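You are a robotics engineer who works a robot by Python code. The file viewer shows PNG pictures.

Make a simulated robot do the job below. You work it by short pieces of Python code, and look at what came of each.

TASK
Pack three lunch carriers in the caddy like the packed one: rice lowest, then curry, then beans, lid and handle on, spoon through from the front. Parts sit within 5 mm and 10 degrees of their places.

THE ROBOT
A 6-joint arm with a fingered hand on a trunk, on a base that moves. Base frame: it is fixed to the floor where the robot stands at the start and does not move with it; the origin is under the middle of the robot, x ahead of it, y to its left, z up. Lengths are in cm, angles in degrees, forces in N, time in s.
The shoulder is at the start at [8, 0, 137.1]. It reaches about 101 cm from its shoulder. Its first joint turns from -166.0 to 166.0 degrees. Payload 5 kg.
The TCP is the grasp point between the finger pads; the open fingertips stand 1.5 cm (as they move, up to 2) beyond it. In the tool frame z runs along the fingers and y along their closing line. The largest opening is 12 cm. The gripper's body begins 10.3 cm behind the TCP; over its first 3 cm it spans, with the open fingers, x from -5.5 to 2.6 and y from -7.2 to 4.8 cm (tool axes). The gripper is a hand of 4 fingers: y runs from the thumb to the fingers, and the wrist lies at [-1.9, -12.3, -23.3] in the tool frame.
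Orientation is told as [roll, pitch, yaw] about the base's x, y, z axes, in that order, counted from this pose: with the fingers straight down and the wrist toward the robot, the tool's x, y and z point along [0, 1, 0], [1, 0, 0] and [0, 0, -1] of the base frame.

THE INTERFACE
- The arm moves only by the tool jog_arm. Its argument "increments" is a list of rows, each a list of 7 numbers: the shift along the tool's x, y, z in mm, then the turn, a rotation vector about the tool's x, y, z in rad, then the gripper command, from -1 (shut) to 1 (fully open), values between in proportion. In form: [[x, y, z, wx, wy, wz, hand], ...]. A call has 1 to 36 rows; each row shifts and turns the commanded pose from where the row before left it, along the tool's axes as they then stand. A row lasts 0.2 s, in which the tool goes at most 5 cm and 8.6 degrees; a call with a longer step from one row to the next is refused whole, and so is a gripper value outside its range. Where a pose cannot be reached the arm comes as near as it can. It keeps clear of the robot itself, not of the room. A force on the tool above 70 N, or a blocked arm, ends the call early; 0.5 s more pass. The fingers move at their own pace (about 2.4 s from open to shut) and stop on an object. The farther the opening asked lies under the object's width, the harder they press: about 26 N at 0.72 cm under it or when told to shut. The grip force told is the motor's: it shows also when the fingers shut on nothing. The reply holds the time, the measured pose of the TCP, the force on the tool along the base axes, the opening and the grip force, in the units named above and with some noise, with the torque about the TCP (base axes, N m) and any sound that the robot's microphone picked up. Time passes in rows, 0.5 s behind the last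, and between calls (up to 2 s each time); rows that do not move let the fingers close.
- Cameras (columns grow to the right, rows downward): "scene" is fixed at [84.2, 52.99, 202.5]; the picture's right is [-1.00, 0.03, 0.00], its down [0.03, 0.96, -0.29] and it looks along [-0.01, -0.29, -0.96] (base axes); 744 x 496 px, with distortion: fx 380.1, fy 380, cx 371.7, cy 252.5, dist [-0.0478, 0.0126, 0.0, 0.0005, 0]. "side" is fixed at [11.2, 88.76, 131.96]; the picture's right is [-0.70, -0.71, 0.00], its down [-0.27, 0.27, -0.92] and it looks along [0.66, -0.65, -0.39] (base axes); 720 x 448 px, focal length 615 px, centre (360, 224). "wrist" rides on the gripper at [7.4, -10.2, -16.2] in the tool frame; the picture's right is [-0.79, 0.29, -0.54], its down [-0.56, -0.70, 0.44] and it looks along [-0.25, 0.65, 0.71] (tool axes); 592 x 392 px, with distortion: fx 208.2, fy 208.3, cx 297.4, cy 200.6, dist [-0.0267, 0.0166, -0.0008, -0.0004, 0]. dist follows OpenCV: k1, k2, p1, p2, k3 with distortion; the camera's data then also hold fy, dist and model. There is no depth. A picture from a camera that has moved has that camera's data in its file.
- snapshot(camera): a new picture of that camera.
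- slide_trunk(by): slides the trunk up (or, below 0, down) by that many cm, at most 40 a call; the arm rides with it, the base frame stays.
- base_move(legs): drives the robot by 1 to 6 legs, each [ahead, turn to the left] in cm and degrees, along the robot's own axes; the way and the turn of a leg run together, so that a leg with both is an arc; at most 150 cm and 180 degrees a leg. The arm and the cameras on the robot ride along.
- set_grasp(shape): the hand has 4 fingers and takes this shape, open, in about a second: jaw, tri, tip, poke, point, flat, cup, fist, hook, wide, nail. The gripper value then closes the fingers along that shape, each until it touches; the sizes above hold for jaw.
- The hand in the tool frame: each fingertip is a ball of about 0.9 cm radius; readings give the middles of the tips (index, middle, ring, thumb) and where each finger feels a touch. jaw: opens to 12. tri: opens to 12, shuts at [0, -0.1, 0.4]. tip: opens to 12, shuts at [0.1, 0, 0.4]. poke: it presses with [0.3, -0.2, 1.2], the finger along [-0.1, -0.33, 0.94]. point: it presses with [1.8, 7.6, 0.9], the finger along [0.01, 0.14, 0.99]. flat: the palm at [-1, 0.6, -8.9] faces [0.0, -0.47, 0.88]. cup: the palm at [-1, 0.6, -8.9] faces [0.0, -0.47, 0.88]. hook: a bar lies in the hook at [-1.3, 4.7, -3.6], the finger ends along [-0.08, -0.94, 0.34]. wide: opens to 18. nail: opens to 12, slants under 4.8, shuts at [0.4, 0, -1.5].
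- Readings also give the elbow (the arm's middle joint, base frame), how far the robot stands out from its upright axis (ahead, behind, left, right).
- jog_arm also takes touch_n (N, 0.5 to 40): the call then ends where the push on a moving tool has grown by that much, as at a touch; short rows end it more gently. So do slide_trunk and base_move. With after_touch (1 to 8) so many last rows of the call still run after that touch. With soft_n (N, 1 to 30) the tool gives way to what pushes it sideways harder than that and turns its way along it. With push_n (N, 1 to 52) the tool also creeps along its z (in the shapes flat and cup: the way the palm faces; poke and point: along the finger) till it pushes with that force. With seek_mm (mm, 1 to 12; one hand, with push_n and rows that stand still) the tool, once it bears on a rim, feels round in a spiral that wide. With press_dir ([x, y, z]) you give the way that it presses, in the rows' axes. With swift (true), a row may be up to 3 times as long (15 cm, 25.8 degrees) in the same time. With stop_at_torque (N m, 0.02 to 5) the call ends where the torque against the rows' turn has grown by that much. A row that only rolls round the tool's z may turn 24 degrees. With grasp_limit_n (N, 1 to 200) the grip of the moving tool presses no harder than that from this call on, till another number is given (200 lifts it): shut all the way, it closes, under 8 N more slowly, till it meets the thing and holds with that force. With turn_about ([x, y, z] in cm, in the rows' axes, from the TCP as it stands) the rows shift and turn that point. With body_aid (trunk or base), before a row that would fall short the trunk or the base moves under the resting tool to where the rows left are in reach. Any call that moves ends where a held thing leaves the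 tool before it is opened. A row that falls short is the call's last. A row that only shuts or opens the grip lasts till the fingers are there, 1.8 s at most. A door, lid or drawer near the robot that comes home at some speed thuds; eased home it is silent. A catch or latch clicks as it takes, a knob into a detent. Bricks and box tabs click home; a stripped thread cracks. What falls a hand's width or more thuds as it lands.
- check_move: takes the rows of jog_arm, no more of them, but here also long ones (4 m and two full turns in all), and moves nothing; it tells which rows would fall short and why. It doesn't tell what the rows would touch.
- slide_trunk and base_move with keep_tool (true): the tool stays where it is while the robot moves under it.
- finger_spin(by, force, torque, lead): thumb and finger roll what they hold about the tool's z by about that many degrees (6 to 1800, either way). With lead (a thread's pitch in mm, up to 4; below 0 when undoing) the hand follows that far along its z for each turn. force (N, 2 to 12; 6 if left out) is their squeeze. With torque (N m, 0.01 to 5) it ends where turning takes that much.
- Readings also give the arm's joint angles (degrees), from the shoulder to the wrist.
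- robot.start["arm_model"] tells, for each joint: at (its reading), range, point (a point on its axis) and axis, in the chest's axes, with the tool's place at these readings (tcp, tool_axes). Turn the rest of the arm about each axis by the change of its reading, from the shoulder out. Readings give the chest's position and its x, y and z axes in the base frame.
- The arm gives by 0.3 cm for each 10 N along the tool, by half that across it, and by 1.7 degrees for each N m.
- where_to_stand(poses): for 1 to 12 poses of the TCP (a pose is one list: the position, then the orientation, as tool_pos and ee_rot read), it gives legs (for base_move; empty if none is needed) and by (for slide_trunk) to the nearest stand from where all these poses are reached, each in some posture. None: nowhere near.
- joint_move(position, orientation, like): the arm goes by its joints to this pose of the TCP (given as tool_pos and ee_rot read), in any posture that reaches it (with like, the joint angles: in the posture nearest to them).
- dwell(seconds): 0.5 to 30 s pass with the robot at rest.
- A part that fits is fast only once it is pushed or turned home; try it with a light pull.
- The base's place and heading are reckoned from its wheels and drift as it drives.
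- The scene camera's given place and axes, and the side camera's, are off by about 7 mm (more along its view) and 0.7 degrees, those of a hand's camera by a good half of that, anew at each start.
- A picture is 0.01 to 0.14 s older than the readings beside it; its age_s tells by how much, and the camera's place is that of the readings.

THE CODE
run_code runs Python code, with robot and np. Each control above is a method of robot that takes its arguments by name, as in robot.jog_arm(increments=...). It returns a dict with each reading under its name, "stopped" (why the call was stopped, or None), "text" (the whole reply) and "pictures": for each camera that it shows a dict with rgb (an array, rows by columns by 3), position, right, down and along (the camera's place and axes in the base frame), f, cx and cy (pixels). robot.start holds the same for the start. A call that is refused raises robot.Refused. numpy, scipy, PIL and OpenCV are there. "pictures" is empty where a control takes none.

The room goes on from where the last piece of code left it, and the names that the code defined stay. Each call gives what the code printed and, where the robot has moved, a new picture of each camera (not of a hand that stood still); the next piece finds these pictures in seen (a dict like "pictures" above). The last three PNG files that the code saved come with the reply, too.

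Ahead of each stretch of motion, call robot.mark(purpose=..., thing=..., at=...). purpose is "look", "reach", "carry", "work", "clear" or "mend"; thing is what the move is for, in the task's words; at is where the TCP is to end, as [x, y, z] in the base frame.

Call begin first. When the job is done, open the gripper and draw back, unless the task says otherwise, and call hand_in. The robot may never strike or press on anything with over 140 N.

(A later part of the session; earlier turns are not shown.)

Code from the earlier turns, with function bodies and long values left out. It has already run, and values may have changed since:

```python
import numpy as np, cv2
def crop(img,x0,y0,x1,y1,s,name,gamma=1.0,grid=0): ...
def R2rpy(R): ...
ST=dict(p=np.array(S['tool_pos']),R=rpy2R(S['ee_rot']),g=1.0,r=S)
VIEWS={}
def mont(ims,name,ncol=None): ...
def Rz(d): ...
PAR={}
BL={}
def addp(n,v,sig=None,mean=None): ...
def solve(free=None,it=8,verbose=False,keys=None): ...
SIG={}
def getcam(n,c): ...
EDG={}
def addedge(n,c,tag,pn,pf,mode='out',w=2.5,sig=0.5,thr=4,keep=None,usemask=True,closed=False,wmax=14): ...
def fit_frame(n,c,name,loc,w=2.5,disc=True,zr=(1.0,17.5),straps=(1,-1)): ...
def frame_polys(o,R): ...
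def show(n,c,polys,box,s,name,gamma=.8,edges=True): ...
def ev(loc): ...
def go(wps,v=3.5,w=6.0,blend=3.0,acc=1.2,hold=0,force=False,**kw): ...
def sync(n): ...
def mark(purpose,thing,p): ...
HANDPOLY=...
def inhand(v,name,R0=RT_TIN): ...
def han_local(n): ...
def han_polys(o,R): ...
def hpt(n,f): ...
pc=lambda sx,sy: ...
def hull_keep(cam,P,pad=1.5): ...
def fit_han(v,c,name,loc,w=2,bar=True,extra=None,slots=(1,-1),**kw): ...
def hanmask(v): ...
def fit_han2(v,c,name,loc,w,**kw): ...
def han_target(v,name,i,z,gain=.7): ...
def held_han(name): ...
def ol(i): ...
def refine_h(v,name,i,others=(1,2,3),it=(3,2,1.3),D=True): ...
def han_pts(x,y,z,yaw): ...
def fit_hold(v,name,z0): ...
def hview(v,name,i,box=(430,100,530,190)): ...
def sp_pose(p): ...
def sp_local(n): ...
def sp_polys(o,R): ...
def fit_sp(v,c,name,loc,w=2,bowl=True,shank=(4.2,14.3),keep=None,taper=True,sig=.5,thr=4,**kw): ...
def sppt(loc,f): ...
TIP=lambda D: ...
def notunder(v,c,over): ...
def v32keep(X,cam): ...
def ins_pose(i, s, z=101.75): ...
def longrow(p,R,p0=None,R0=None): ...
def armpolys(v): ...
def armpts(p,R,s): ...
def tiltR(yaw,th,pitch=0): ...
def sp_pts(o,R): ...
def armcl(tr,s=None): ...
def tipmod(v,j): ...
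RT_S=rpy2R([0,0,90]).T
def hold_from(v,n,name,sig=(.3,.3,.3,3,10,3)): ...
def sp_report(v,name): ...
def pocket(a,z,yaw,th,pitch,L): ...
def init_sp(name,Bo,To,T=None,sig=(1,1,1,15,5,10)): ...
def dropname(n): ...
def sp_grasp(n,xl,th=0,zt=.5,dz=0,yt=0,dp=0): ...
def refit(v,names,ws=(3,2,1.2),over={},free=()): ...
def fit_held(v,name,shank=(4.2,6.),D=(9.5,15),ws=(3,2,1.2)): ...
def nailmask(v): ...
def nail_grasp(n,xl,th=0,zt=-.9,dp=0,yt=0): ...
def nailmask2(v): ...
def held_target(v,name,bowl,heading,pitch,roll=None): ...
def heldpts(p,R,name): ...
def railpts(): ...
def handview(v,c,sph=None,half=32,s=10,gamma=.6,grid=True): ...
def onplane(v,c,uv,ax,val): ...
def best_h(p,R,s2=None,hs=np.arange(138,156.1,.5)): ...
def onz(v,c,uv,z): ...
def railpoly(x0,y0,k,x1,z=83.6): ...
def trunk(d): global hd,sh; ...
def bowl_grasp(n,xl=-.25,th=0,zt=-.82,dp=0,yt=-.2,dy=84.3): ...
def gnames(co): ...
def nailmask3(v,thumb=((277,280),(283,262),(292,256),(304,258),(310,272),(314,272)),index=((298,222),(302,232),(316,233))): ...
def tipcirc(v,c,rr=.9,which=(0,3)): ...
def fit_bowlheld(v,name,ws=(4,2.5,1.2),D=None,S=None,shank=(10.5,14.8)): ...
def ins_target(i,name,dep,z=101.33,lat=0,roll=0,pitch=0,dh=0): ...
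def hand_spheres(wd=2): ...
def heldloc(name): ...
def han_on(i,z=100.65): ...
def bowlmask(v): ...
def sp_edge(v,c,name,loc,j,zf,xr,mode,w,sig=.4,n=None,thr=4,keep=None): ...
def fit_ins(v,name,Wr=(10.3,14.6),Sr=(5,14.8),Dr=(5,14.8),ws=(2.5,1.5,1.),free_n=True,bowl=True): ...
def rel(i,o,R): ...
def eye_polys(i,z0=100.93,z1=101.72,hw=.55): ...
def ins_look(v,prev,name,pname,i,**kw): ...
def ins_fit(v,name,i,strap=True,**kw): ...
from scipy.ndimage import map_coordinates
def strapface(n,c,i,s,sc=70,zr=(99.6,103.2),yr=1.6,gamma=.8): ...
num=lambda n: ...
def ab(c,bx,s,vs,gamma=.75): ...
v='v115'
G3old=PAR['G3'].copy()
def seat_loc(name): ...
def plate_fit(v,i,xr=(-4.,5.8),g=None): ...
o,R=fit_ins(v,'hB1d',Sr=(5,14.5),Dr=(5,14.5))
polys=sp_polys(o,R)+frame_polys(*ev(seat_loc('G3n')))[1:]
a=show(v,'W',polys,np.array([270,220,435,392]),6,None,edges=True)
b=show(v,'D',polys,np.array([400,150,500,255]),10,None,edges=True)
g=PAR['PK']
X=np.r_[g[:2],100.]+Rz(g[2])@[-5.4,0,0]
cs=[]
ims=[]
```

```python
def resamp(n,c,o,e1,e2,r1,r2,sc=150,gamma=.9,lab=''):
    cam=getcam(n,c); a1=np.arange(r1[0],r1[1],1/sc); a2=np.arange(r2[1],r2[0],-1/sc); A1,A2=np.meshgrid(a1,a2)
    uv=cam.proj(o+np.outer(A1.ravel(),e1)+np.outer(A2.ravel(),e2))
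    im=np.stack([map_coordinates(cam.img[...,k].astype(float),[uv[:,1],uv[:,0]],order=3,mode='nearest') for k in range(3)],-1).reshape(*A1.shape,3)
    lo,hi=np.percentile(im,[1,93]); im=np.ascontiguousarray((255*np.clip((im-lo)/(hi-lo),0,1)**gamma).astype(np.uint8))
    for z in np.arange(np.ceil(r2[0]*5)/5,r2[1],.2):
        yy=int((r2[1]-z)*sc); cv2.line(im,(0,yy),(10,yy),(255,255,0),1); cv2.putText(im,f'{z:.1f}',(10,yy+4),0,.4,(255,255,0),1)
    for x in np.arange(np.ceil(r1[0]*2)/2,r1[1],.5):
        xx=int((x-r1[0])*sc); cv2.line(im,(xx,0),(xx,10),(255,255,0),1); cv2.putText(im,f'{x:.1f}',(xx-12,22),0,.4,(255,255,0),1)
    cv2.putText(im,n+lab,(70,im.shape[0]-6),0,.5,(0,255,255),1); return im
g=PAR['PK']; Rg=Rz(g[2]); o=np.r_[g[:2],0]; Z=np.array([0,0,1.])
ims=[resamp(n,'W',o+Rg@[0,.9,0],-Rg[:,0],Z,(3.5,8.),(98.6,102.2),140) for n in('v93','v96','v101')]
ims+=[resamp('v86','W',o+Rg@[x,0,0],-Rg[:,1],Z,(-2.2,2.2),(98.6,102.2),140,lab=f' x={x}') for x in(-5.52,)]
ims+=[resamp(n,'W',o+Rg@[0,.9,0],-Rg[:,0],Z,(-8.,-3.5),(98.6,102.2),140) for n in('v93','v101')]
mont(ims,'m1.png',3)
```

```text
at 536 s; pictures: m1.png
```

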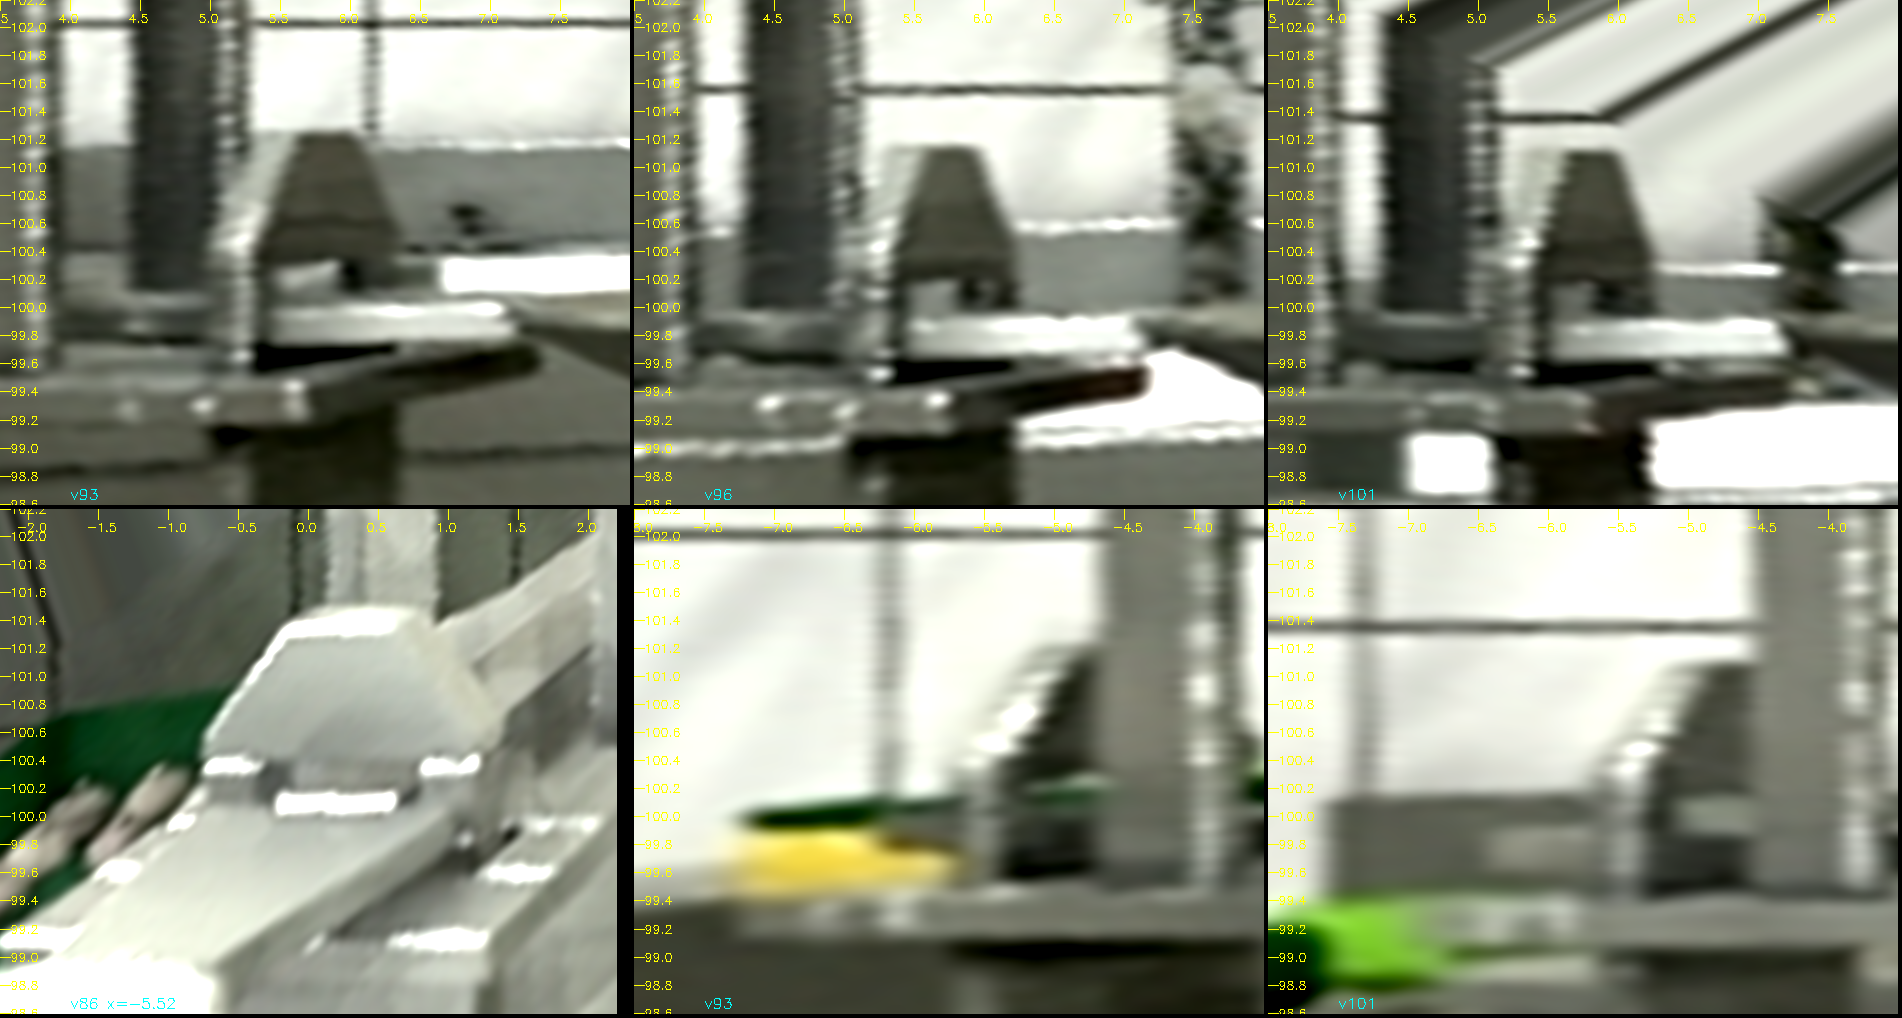

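```python
cs=[]
for n in VIEWS:
    if num(n)<80 or num(n)>114: continue
    cam=getcam(n,'W')
    for i in (1,2,3):
        g=PAR[f'G{i}']; Rg=Rz(g[2])
        for s in (-1,1):
            X=np.r_[g[:2],101.3]+Rg@[s*5.4,0,0]; d=X-cam.C; q=cam.R@d
            if q[2]<3 or np.hypot(q[0],q[1])>1.8*q[2]: continue
            u=cam.proj(X[None])[0]
            if not(10<u[0]<582 and 10<u[1]<382): continue
            m=np.zeros((392,592),np.uint8); cv2.fillPoly(m,[HANDPOLY],1)
            if m[int(u[1]),int(u[0])]: continue
            cs.append((round(float(np.hypot(d[0],d[1])/np.linalg.norm(d)*208/q[2]),1),n,i,s,np.round(Rg.T@d)))
cs.sort(key=lambda c:-c[0]); print(cs[:24])
ims=[]
for i in (3,2,1):
    g=PAR[f'G{i}']; Rg=Rz(g[2]); o=np.r_[g[:2],0]
    for x in (-5.4,5.4): ims.append(resamp('v113','D',o+Rg@[x,.5,0],-Rg[:,0],Z,(-1.6,1.6),(99.8,103.2),100,lab=f' {i} {x}'))
mont(ims,'m1.png',6)
```

```text
[(7.8, 'v81', 3, 1, array([ 15.,  20., -21.])), (6.6, 'v80', 3, 1, array([ 15.,  20., -24.])), (6.4, 'v85', 1, -1, array([  5., -22., -21.])), (6.4, 'v90', 2, -1, array([  5., -21., -21.])), (6.4, 'v91', 2, -1, array([  5., -21., -21.])), (5.6, 'v89', 2, -1, array([  5., -21., -23.])), (5.5, 'v84', 1, -1, array([  5., -22., -24.])), (5.5, 'v88', 2, -1, array([  5., -21., -24.])), (5.4, 'v81', 2, 1, array([ 15.,   6., -21.])), (5.4, 'v85', 3, 1, array([ 15.,   5., -21.])), (4.9, 'v81', 1, 1, array([ 16.,  -7., -21.])), (4.9, 'v88', 1, 1, array([ 15., -35., -24.])), (4.6, 'v80', 2, 1, array([ 15.,   6., -24.])), (4.6, 'v84', 3, 1, array([ 16.,   5., -24.])), (4.4, 'v81', 2, -1, array([  5.,   6., -21.])), (4.3, 'v89', 3, 1, array([ 15.,  -8., -23.])), (4.2, 'v80', 1, 1, array([ 16.,  -7., -24.])), (4.2, 'v84', 2, 1, array([ 16.,  -8., -24.])), (4.2, 'v88', 3, 1, array([ 15.,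  -8., -24.])), (4.0, 'v85', 3, -1, array([  4.,   5., -21.])), (3.4, 'v80', 2, -1, array([  5.,   6., -24.])), (3.4, 'v84', 2, -1, array([  5.,  -8., -24.])), (3.4, 'v88', 3, -1, array([  4.,  -8., -24.])), (3.4, 'v89', 3, -1, array([  5.,  -8., -23.]))]
at 536 s; pictures: m1.png
```

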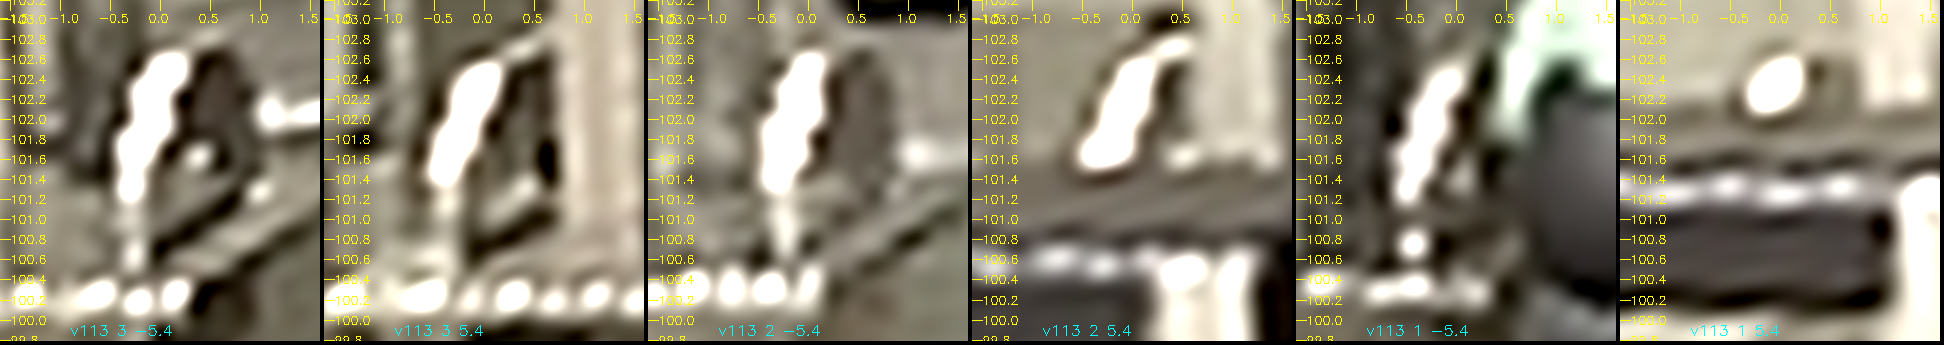

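```python
PAR['G3']=np.array([68.85,13.205,5.62])
def eye_polys(i,z0=100.95,z1=101.5,hw=.575):
    g=PAR[f'G{i}']; return [np.r_[g[:2],0]+np.array([[x,-hw,z0],[x,hw,z0],[x,hw,z1],[x,-hw,z1],[x,-hw,z0]])@Rz(g[2]).T for x in(-5.52,5.28)]
sync('v115'); o,R=ev(inhand('v115','hB1d',RT_S)); rel(3,o,R)
mark('mend','spoon 1',ins_target(3,'hB1d',-.45,z=101.19)[0])
pm=ST['p']-.45*R[:,0]
p,R=ins_target(3,'hB1d',-.45,z=101.19,lat=0.); print(p-ST['p'],R2rpy(R),R2rpy(ST['R']))
r=go([(pm,None,None),(p,R,None)],.4,1.2,.15,acc=.4,hold=1,touch_n=2.5)
o,R=ins_look('v116','v115','hB1e','hB1d',3)
plate_fit('v116',3,xr=(-6,6))
```

```text
tip depth 0.09 lat -0.38 z 101.36 | at front eye lat -0.38 z 101.36 | at rear eye lat -1.05 z 101.34 | dh -3.53
[-0.52 -0.67 -0.2 ] [ 5.7  -0.31 90.38] [ 5.79 -0.03 86.85]
t 536.9 stop None p [ 46.49  11.03 100.62] rpy [ 5.6  -0.56 90.54] F [0.4, 1.0, -0.6] M [0.0, 0.01, -0.03] w 1.92 gf 8.0 q [19.2, -13.8, 0.0, 127.5, 25.5, -85.1, -30.7] h 153.91
    touch: [[0.13, 1.39, -0.72], -, -, [0.23, -1.58, -0.76]]
hB1e [ 0.1  -0.12 -0.64  1.19 -5.82 -5.21] [0.03 0.03 0.05 0.99 0.21 0.15] 
  bowl [ 46.67  11.09 101.21] tip [ 62.87  12.65 101.28] heading 5.51 pitch(down) -0.26 roll -0.5
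  n [ 0.21  0.19 -0.05 -0.1  -0.04 -0.29]
  tip depth -0.49 lat 0.04 z 101.28 | at front eye lat 0.04 z 101.28 | at rear eye lat 0.01 z 101.33 | dh -0.11
v116 PL3 [  0.04 100.73  -0.27  -0.13] [0.03 0.02 0.51 0.34]
at 537 s; pictures: scene, wrist, side, m1.png
```

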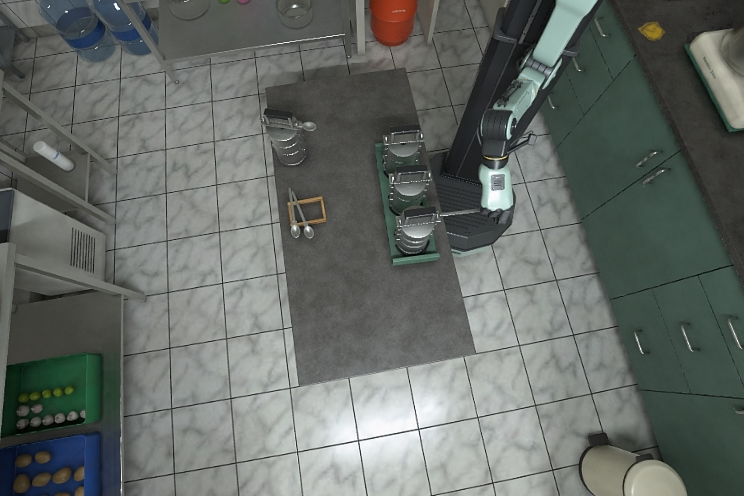

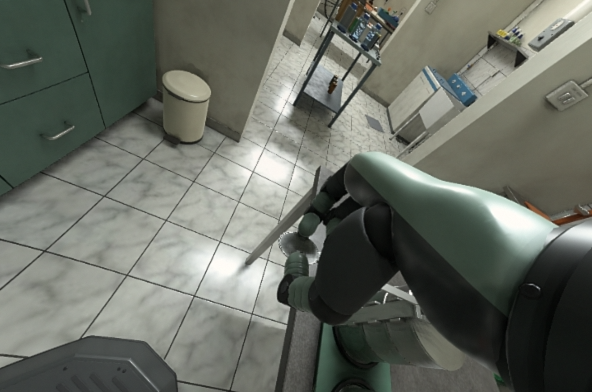

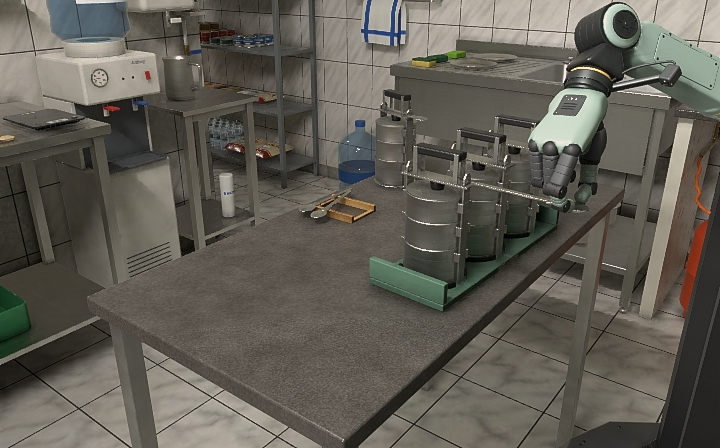

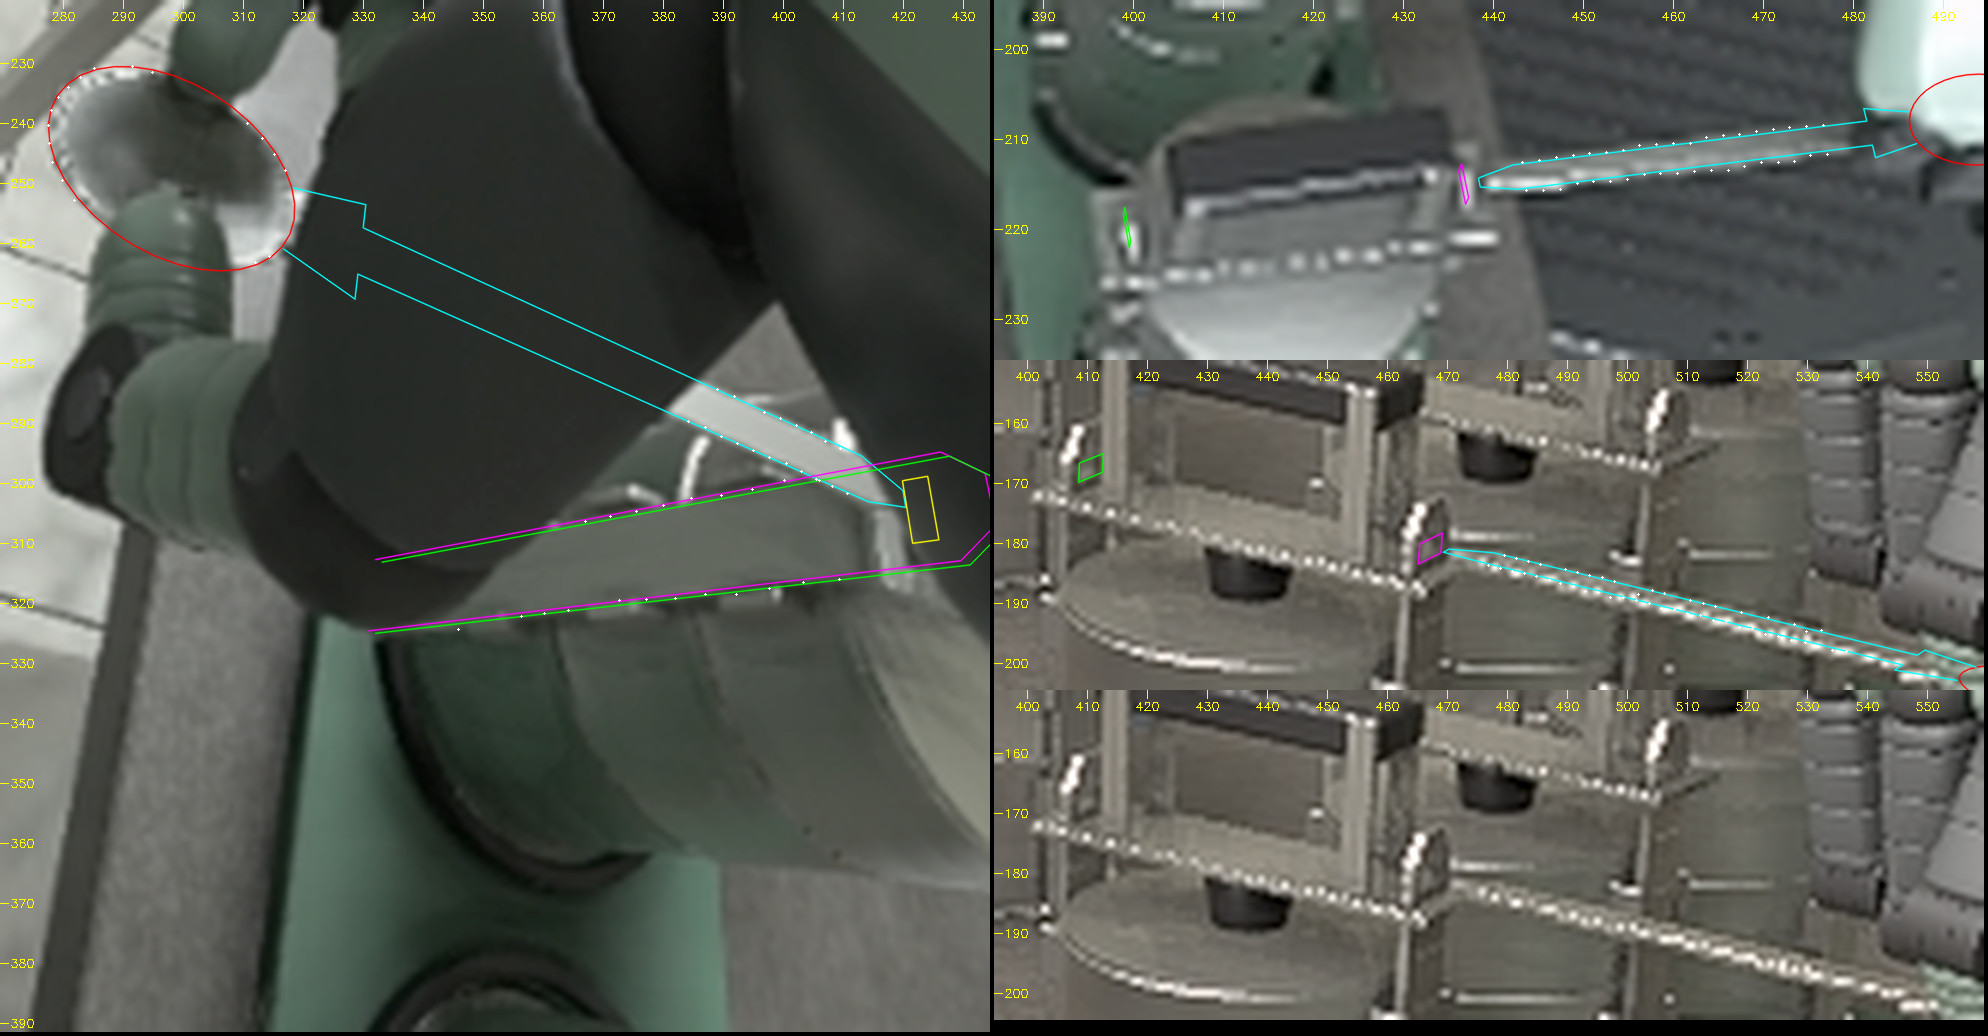

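```python
mark('work','spoon 1',ins_target(3,'hB1e',12.6)[0])
sync('v116')
pm,Rm=ins_target(3,'hB1e',-.33,z=101.17,lat=.03); p,R=ins_target(3,'hB1e',1.3,z=101.17,lat=.03); print(pm-ST['p'],p-ST['p'],R2rpy(R),R2rpy(ST['R']))
r=go([(pm,Rm,None),(p,R,None)],.18,.6,.05,acc=.3,touch_n=1.5)
o,R=ins_look('v117','v116','hB1f','hB1e',3,Sr=(5,13.5),Dr=(5,13.5))
plate_fit('v117',3,xr=(-6,6))
```

```text
[ 0.16 -0.02 -0.04] [ 1.78  0.14 -0.04] [ 5.86 -0.93 90.36] [ 5.56 -0.46 90.25]
t 539.5 stop None p [ 48.38  11.32 100.55] rpy [ 5.76 -0.91 90.59] F [-0.3, -0.2, 0.1] M [0.03, 0.02, 0.0] w 1.92 gf 8.4 q [22.2, -12.0, 0.0, 125.7, 27.3, -86.1, -33.5] h 153.91
    touch: [[0.13, 1.29, -0.65], -, -, [0.26, -1.55, -0.86]]
hB1f [ 0.11 -0.11 -0.63  1.02 -6.07 -5.19] [0.03 0.03 0.05 1.   0.24 0.17] 
  bowl [ 48.45  11.29 101.1 ] tip [ 64.64  12.92 101.24] heading 5.74 pitch(down) -0.47 roll 0.0
  n [ 0.21  0.13 -0.1  -0.1  -0.03 -0.3 ]
  tip depth 1.30 lat 0.12 z 101.24 | at front eye lat 0.12 z 101.23 | at rear eye lat 0.14 z 101.32 | dh 0.12
v117 PL3 [  0.04 100.73  -0.22  -0.07] [0.03 0.02 0.51 0.33]
at 539 s; pictures: scene, wrist, side, m1.png
```

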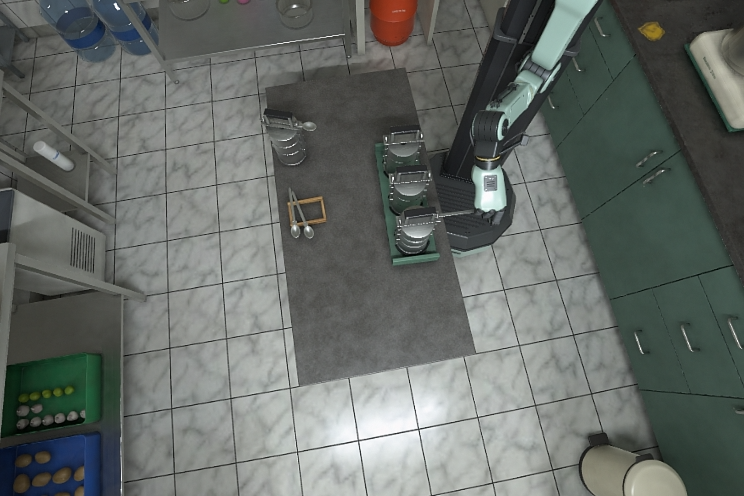

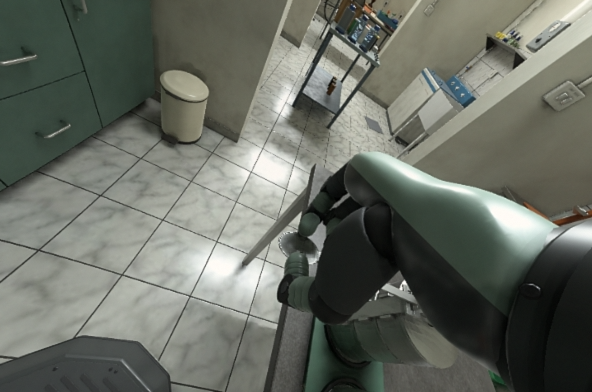

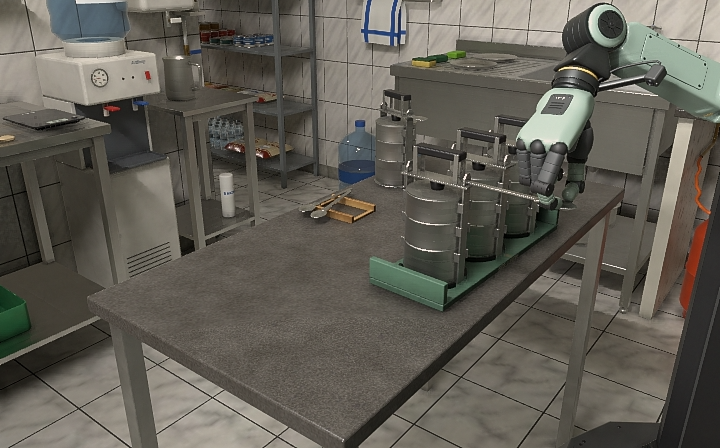

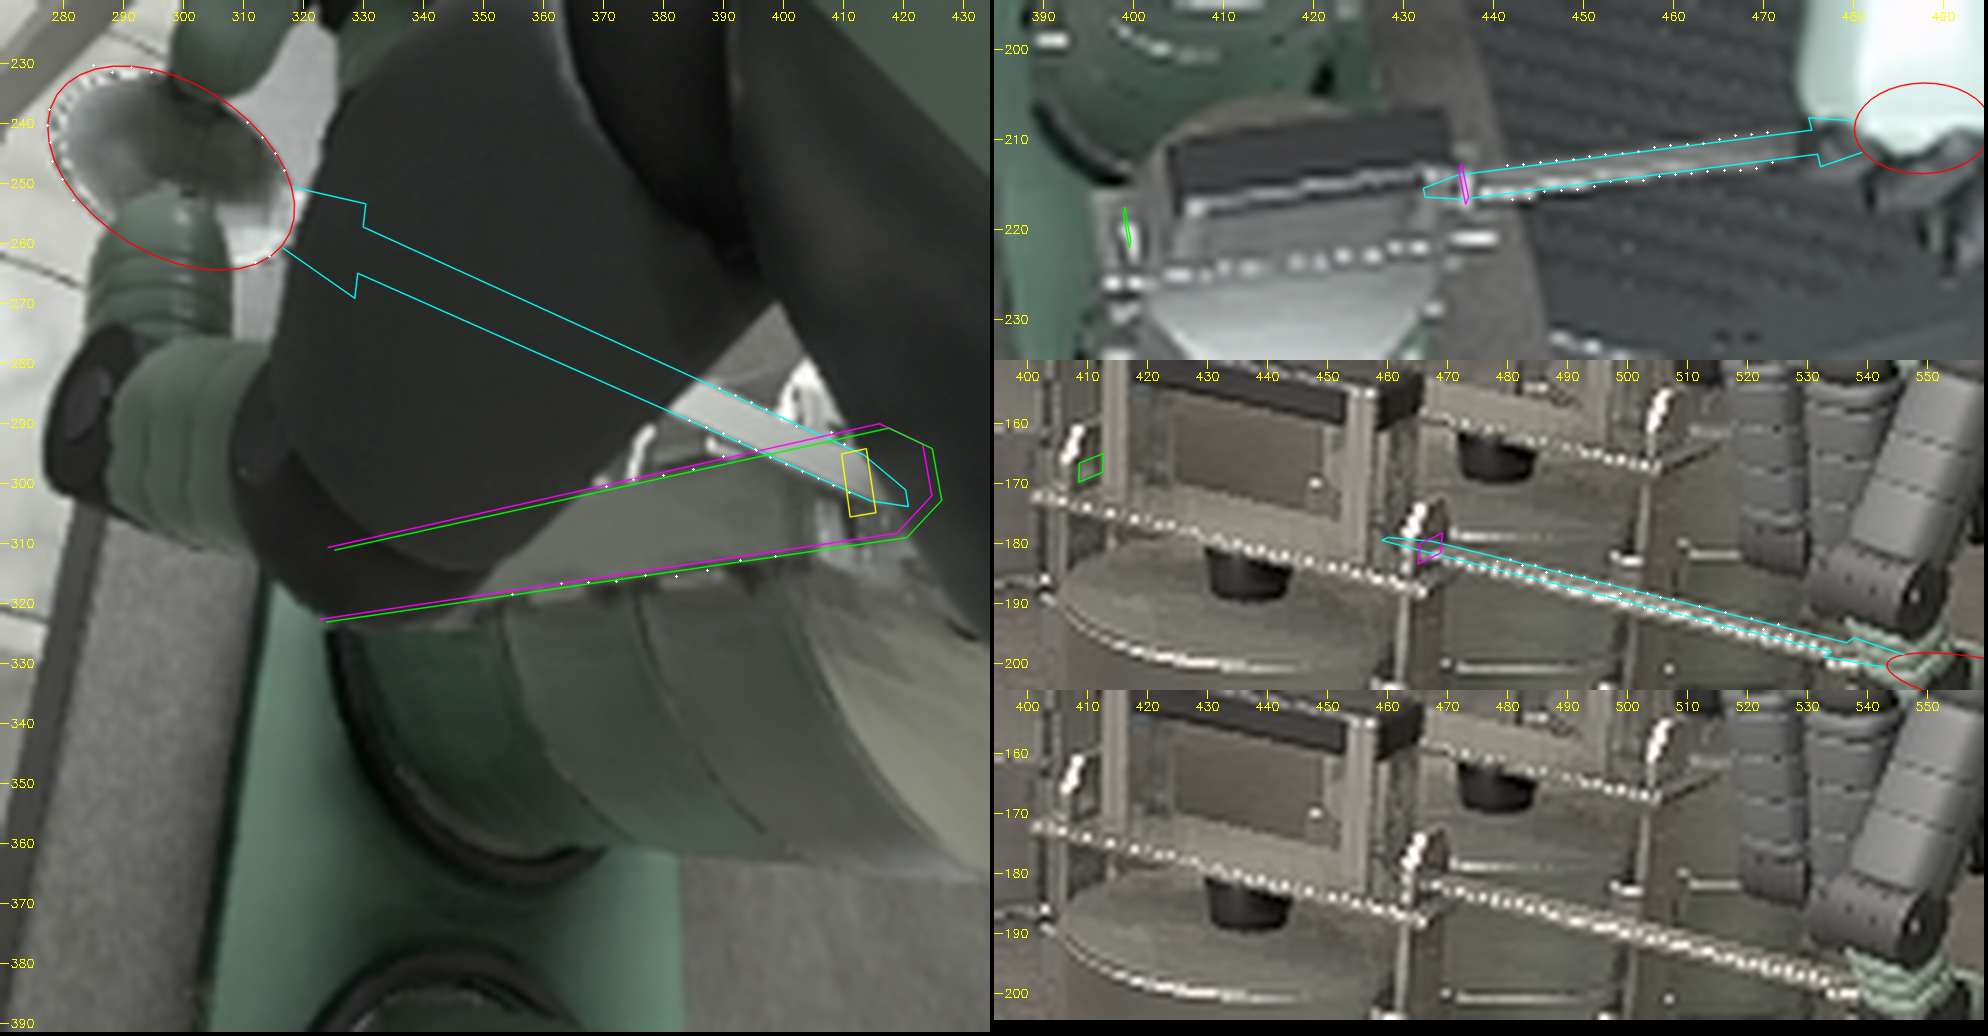

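```python
sync('v117')
pm,Rm=ins_target(3,'hB1f',3.,z=101.21,lat=.06); p,R=ins_target(3,'hB1f',10.2,z=101.21,lat=.06); print(pm-ST['p'],p-ST['p'],R2rpy(R),R2rpy(ST['R']))
r=go([(pm,Rm,None),(p,R,None)],.5,1.,.3,acc=.2,touch_n=1.8)
o,R=ins_look('v118','v117','hB1g','hB1f',3,Sr=(7.2,14.5),Dr=(8,14.5),Wr=None,strap=False)
plate_fit('v118',3,xr=(-4,6))
```

```text
[1.69 0.14 0.11] [8.86 0.84 0.11] [ 6.1  -0.74 90.39] [ 5.64 -0.79 90.51]
t 544.0 stop None p [ 57.31  12.16 100.58] rpy [ 6.19 -0.85 90.64] F [0.8, -0.2, 0.0] M [0.0, 0.01, 0.03] w 1.91 gf 7.6 q [33.0, -2.1, 0.0, 116.1, 32.2, -91.7, -41.6] h 153.91
    touch: [[-0.02, 1.29, -0.73], -, -, [0.29, -1.63, -0.72]]
hB1g [ 0.07 -0.15 -0.62 -1.06 -6.34 -5.8 ] [0.03 0.04 0.05 1.23 0.4  0.48] 
  bowl [ 57.48  11.96 101.09] tip [ 73.66  13.75 101.16] heading 6.32 pitch(down) -0.25 roll 2.2
  n [ 0.21  0.06 -0.11 -0.09 -0.02 -0.31]
  tip depth 10.36 lat 0.07 z 101.16 | at front eye lat -0.05 z 101.12 | at rear eye lat 0.08 z 101.16 | dh 0.70
v118 PL3 [  0.03 100.72  -0.37  -0.07] [0.03 0.02 0.57 0.39]
at 544 s; pictures: scene, wrist, side, m1.png
```

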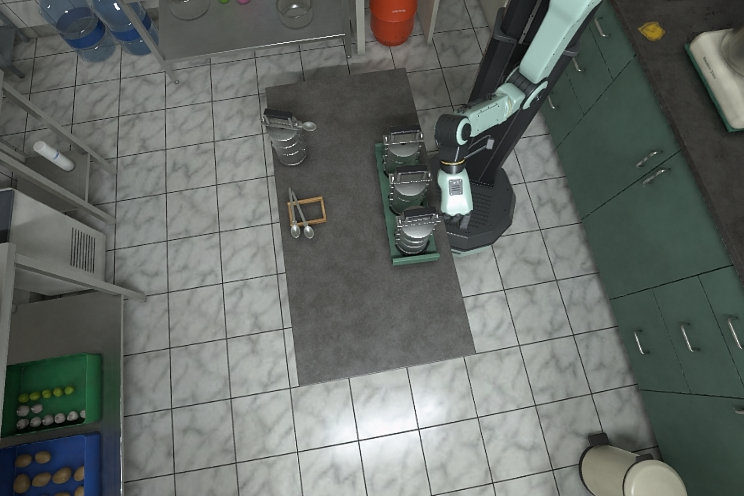

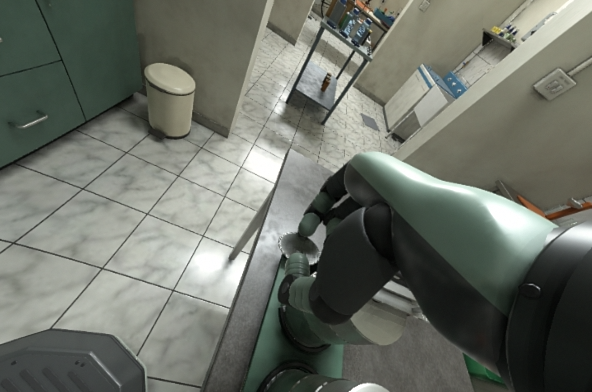

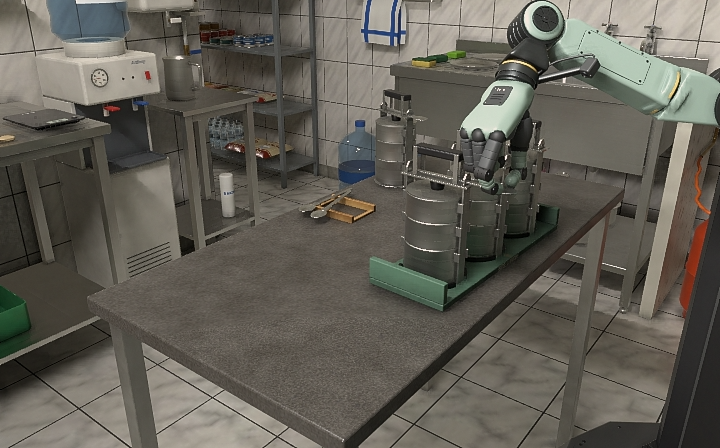

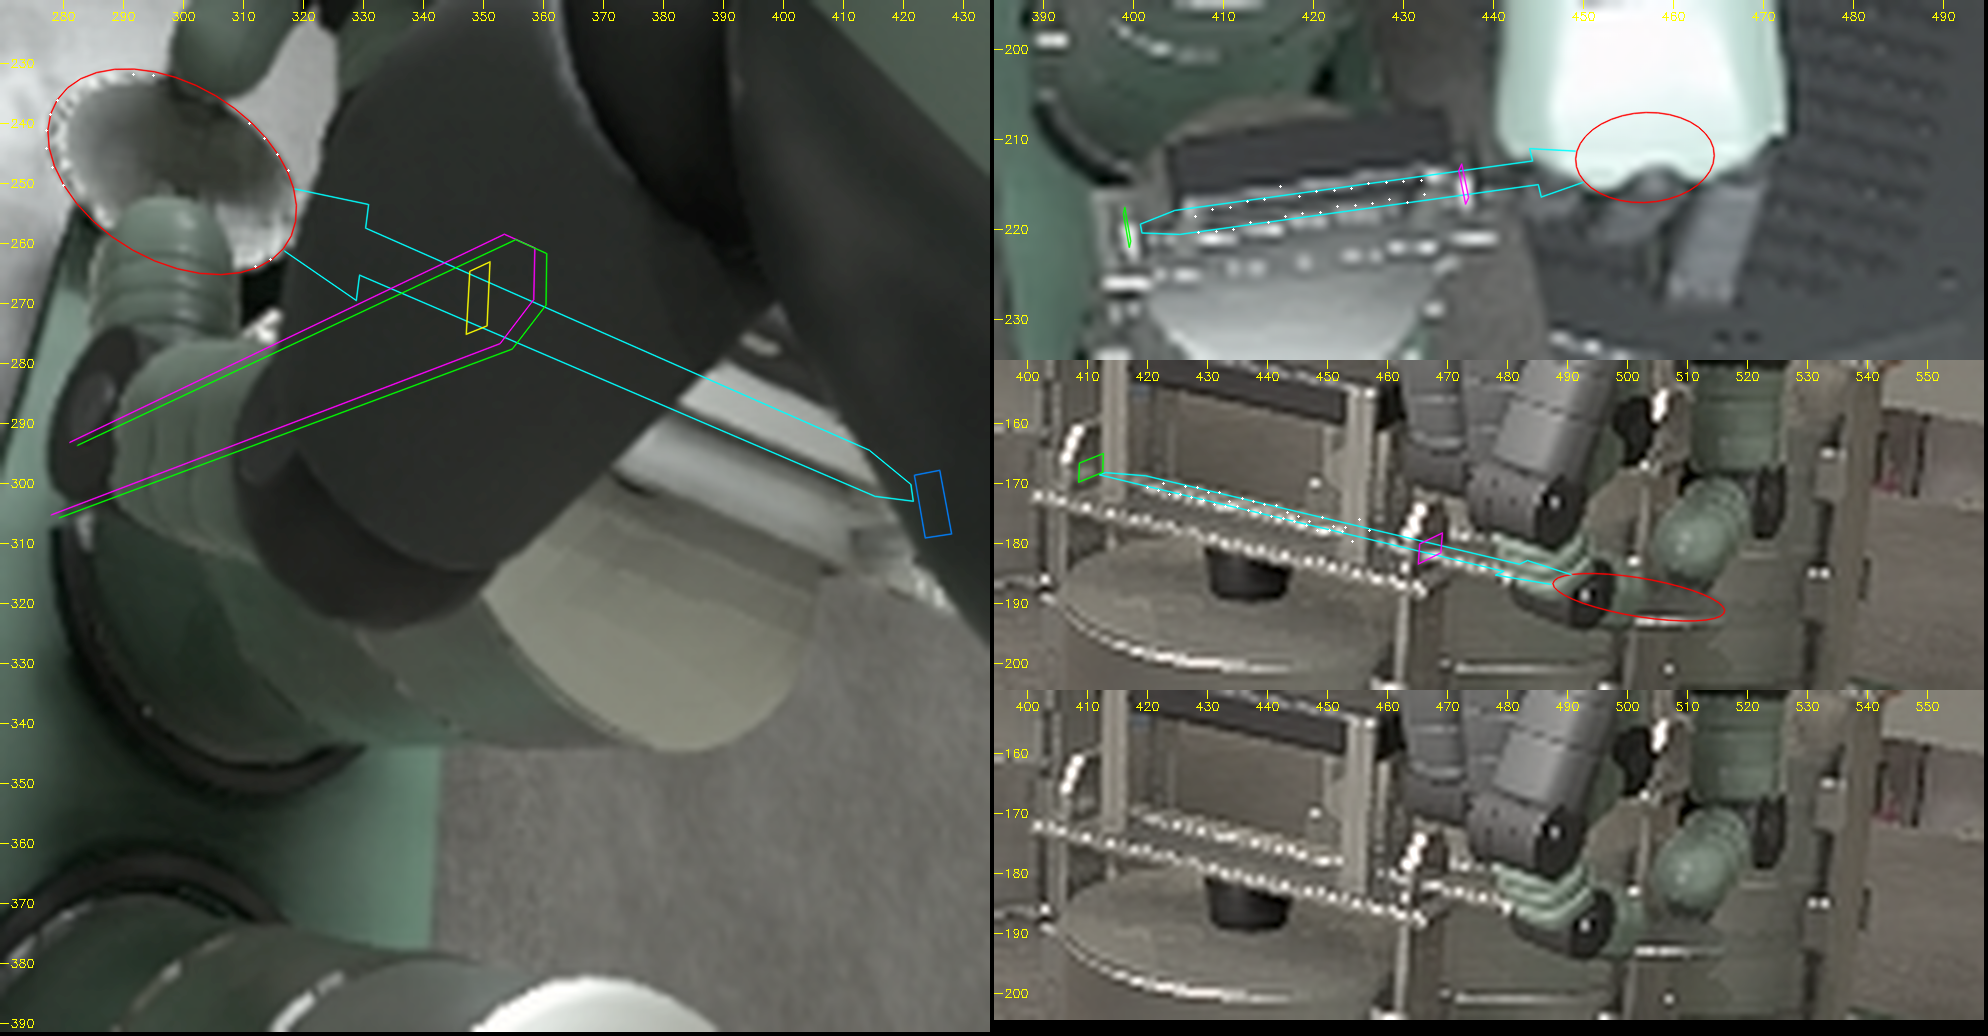

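```python
def line_fit(v,i,xr,q0=(0,101.2,0,0),show_=False):
    """the spoon's bright near edge in the frame's axes, the same way as the plate's"""
    g=PAR[f'G{i}'].copy(); nm='LN'
    for k in [k for k in BL if k[0]=='edge' and k[3]==nm]: BL.pop(k); EDG.pop(k,None)
    addp(nm,q0,[.5,.5,3.,2.]); xx=np.linspace(*xr,24); xm=np.mean(xr)
    def pf(q): return np.r_[g[:2],0]+np.stack([xx,.42-.03+q[0]+(xx-xm)*np.radians(q[2]),q[1]+.12-.03+(xx-xm)*np.radians(q[3])],1)@Rz(g[2]).T
    for w in (1.6,1.):
        for c in 'SD': addedge(v,c,nm,[nm],pf,'bright',w,sig=.35)
        solve([nm],it=3)
    q=PAR[nm]; print(v,'line at x',xm,q,SIG[nm],'| front eye lat %.2f z %.2f rear eye lat %.2f z %.2f'%(q[0]+(-5.4-xm)*np.radians(q[2]),q[1]+(-5.4-xm)*np.radians(q[3]),q[0]+(5.4-xm)*np.radians(q[2]),q[1]+(5.4-xm)*np.radians(q[3])))
line_fit('v117',3,(-14.5,-6.3)); line_fit('v116',3,(-16,-7.3)); line_fit('v118',3,(-3.2,3.2),(.15,101.2,0,0))
a=show('v118','S',[],np.array([392,205,447,232]),18,None,edges=True); b=show('v118','D',[],np.array([400,155,482,195]),12,None,edges=True)
c=show('v118','W',sp_polys(*ev(inhand('v118','hB1f',RT_S))),np.array([365,262,435,325]),14,None,edges=False)
mont([np.vstack([a[:,:980],b[:,:980]]),c],'m1.png')
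```

```text
v117 line at x -10.4 [ -0.04 101.08   1.13   0.79] [0.03 0.02 0.75 0.48] | front eye lat 0.06 z 101.15 rear eye lat 0.27 z 101.30
v116 line at x -11.65 [ -0.12 101.14  -0.46   0.13] [0.03 0.02 0.71 0.45] | front eye lat -0.17 z 101.15 rear eye lat -0.26 z 101.18
v118 line at x 0.0 [  0.25 101.22   2.2    0.55] [0.03 0.02 0.9  0.63] | front eye lat 0.04 z 101.16 rear eye lat 0.45 z 101.27
at 544 s; pictures: m1.png
```

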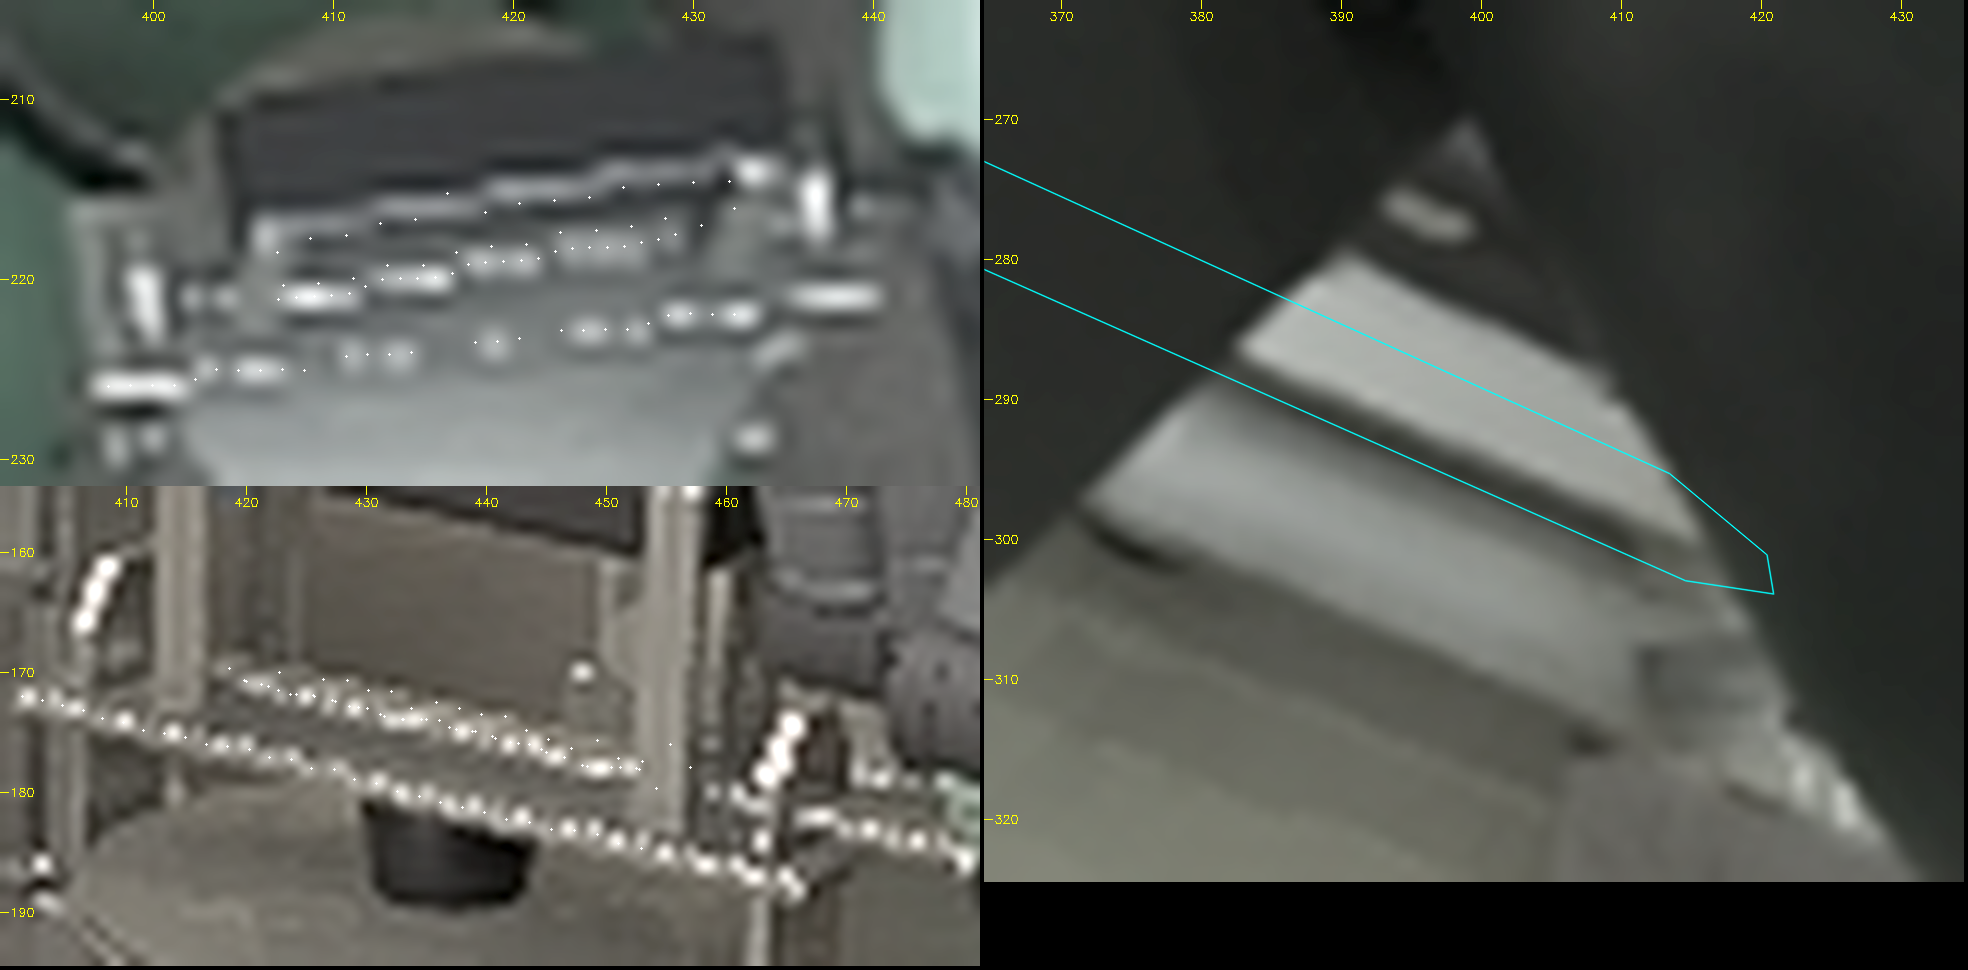

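```python
def fit_ins2(v,name,i,xr,Wr=(10.3,14.2),ws=(2.5,1.5,1.)):
    """inside the handle: wrist edges and the bright near edge in both fixed cameras; xr in spoon x"""
    loc=inhand(v,name,RT_S); bowlmask(v)
    for k in [k for k in BL if k[0]=='edge' and k[1]==v]: BL.pop(k); EDG.pop(k,None)
    for w in ws:
        fit_sp(v,'W',name,loc,w,shank=None,taper=False,sig=.5)
        if Wr:
            for j in((1,'a'),(-1,'b')): sp_edge(v,'W',name,loc,j,1,Wr,'any',w,.35,thr=8)
        for c in 'SD': sp_edge(v,c,name,loc,(.93,'a'),.8,xr,'bright',1.3,.35)
        solve(['n_'+v,name],it=3)
    o,R=sp_report(v,name); print('  n',PAR['n_'+v]); rel(i,o,R)
    print('  ',{k[2]+k[3][-1]:(len(rr),round(float(rr.mean()),2)) for k in BL if k[0]=='edge' and k[1]==v for rr in [BL[k][1](*[PAR[a] for a in BL[k][0]])]})
    return o,R
addp('n_v118',PAR['n_v117'].copy(),[.1,.1,.1,.15,.15,.15]); addp('hB1g',PAR['hB1f']+[0,0,0,0,0,-1.5],[.05,.05,.05,1.,1.,2])
o,R=fit_ins2('v118','hB1g',3,(7.9,14.3))
show('v118','W',sp_polys(o,R),np.array([265,220,435,325]),10,'m1.png',edges=True);
```

```text
hB1g [ 0.07 -0.15 -0.64  0.87 -6.48 -6.39] [0.02 0.03 0.04 0.86 0.31 0.21] 
  bowl [ 57.47  12.04 101.15] tip [ 73.62  14.03 101.25] heading 7.04 pitch(down) -0.33 roll 0.3
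  n [ 0.21  0.13 -0.06 -0.1  -0.04 -0.28]
  tip depth 10.35 lat 0.36 z 101.25 | at front eye lat 0.10 z 101.19 | at rear eye lat 0.37 z 101.25 | dh 1.42
   {'Wl': (16, -0.06), 'Wb': (10, 0.03), 'Sa': (18, -0.03), 'Da': (19, -0.05)}
at 544 s; pictures: m1.png
```

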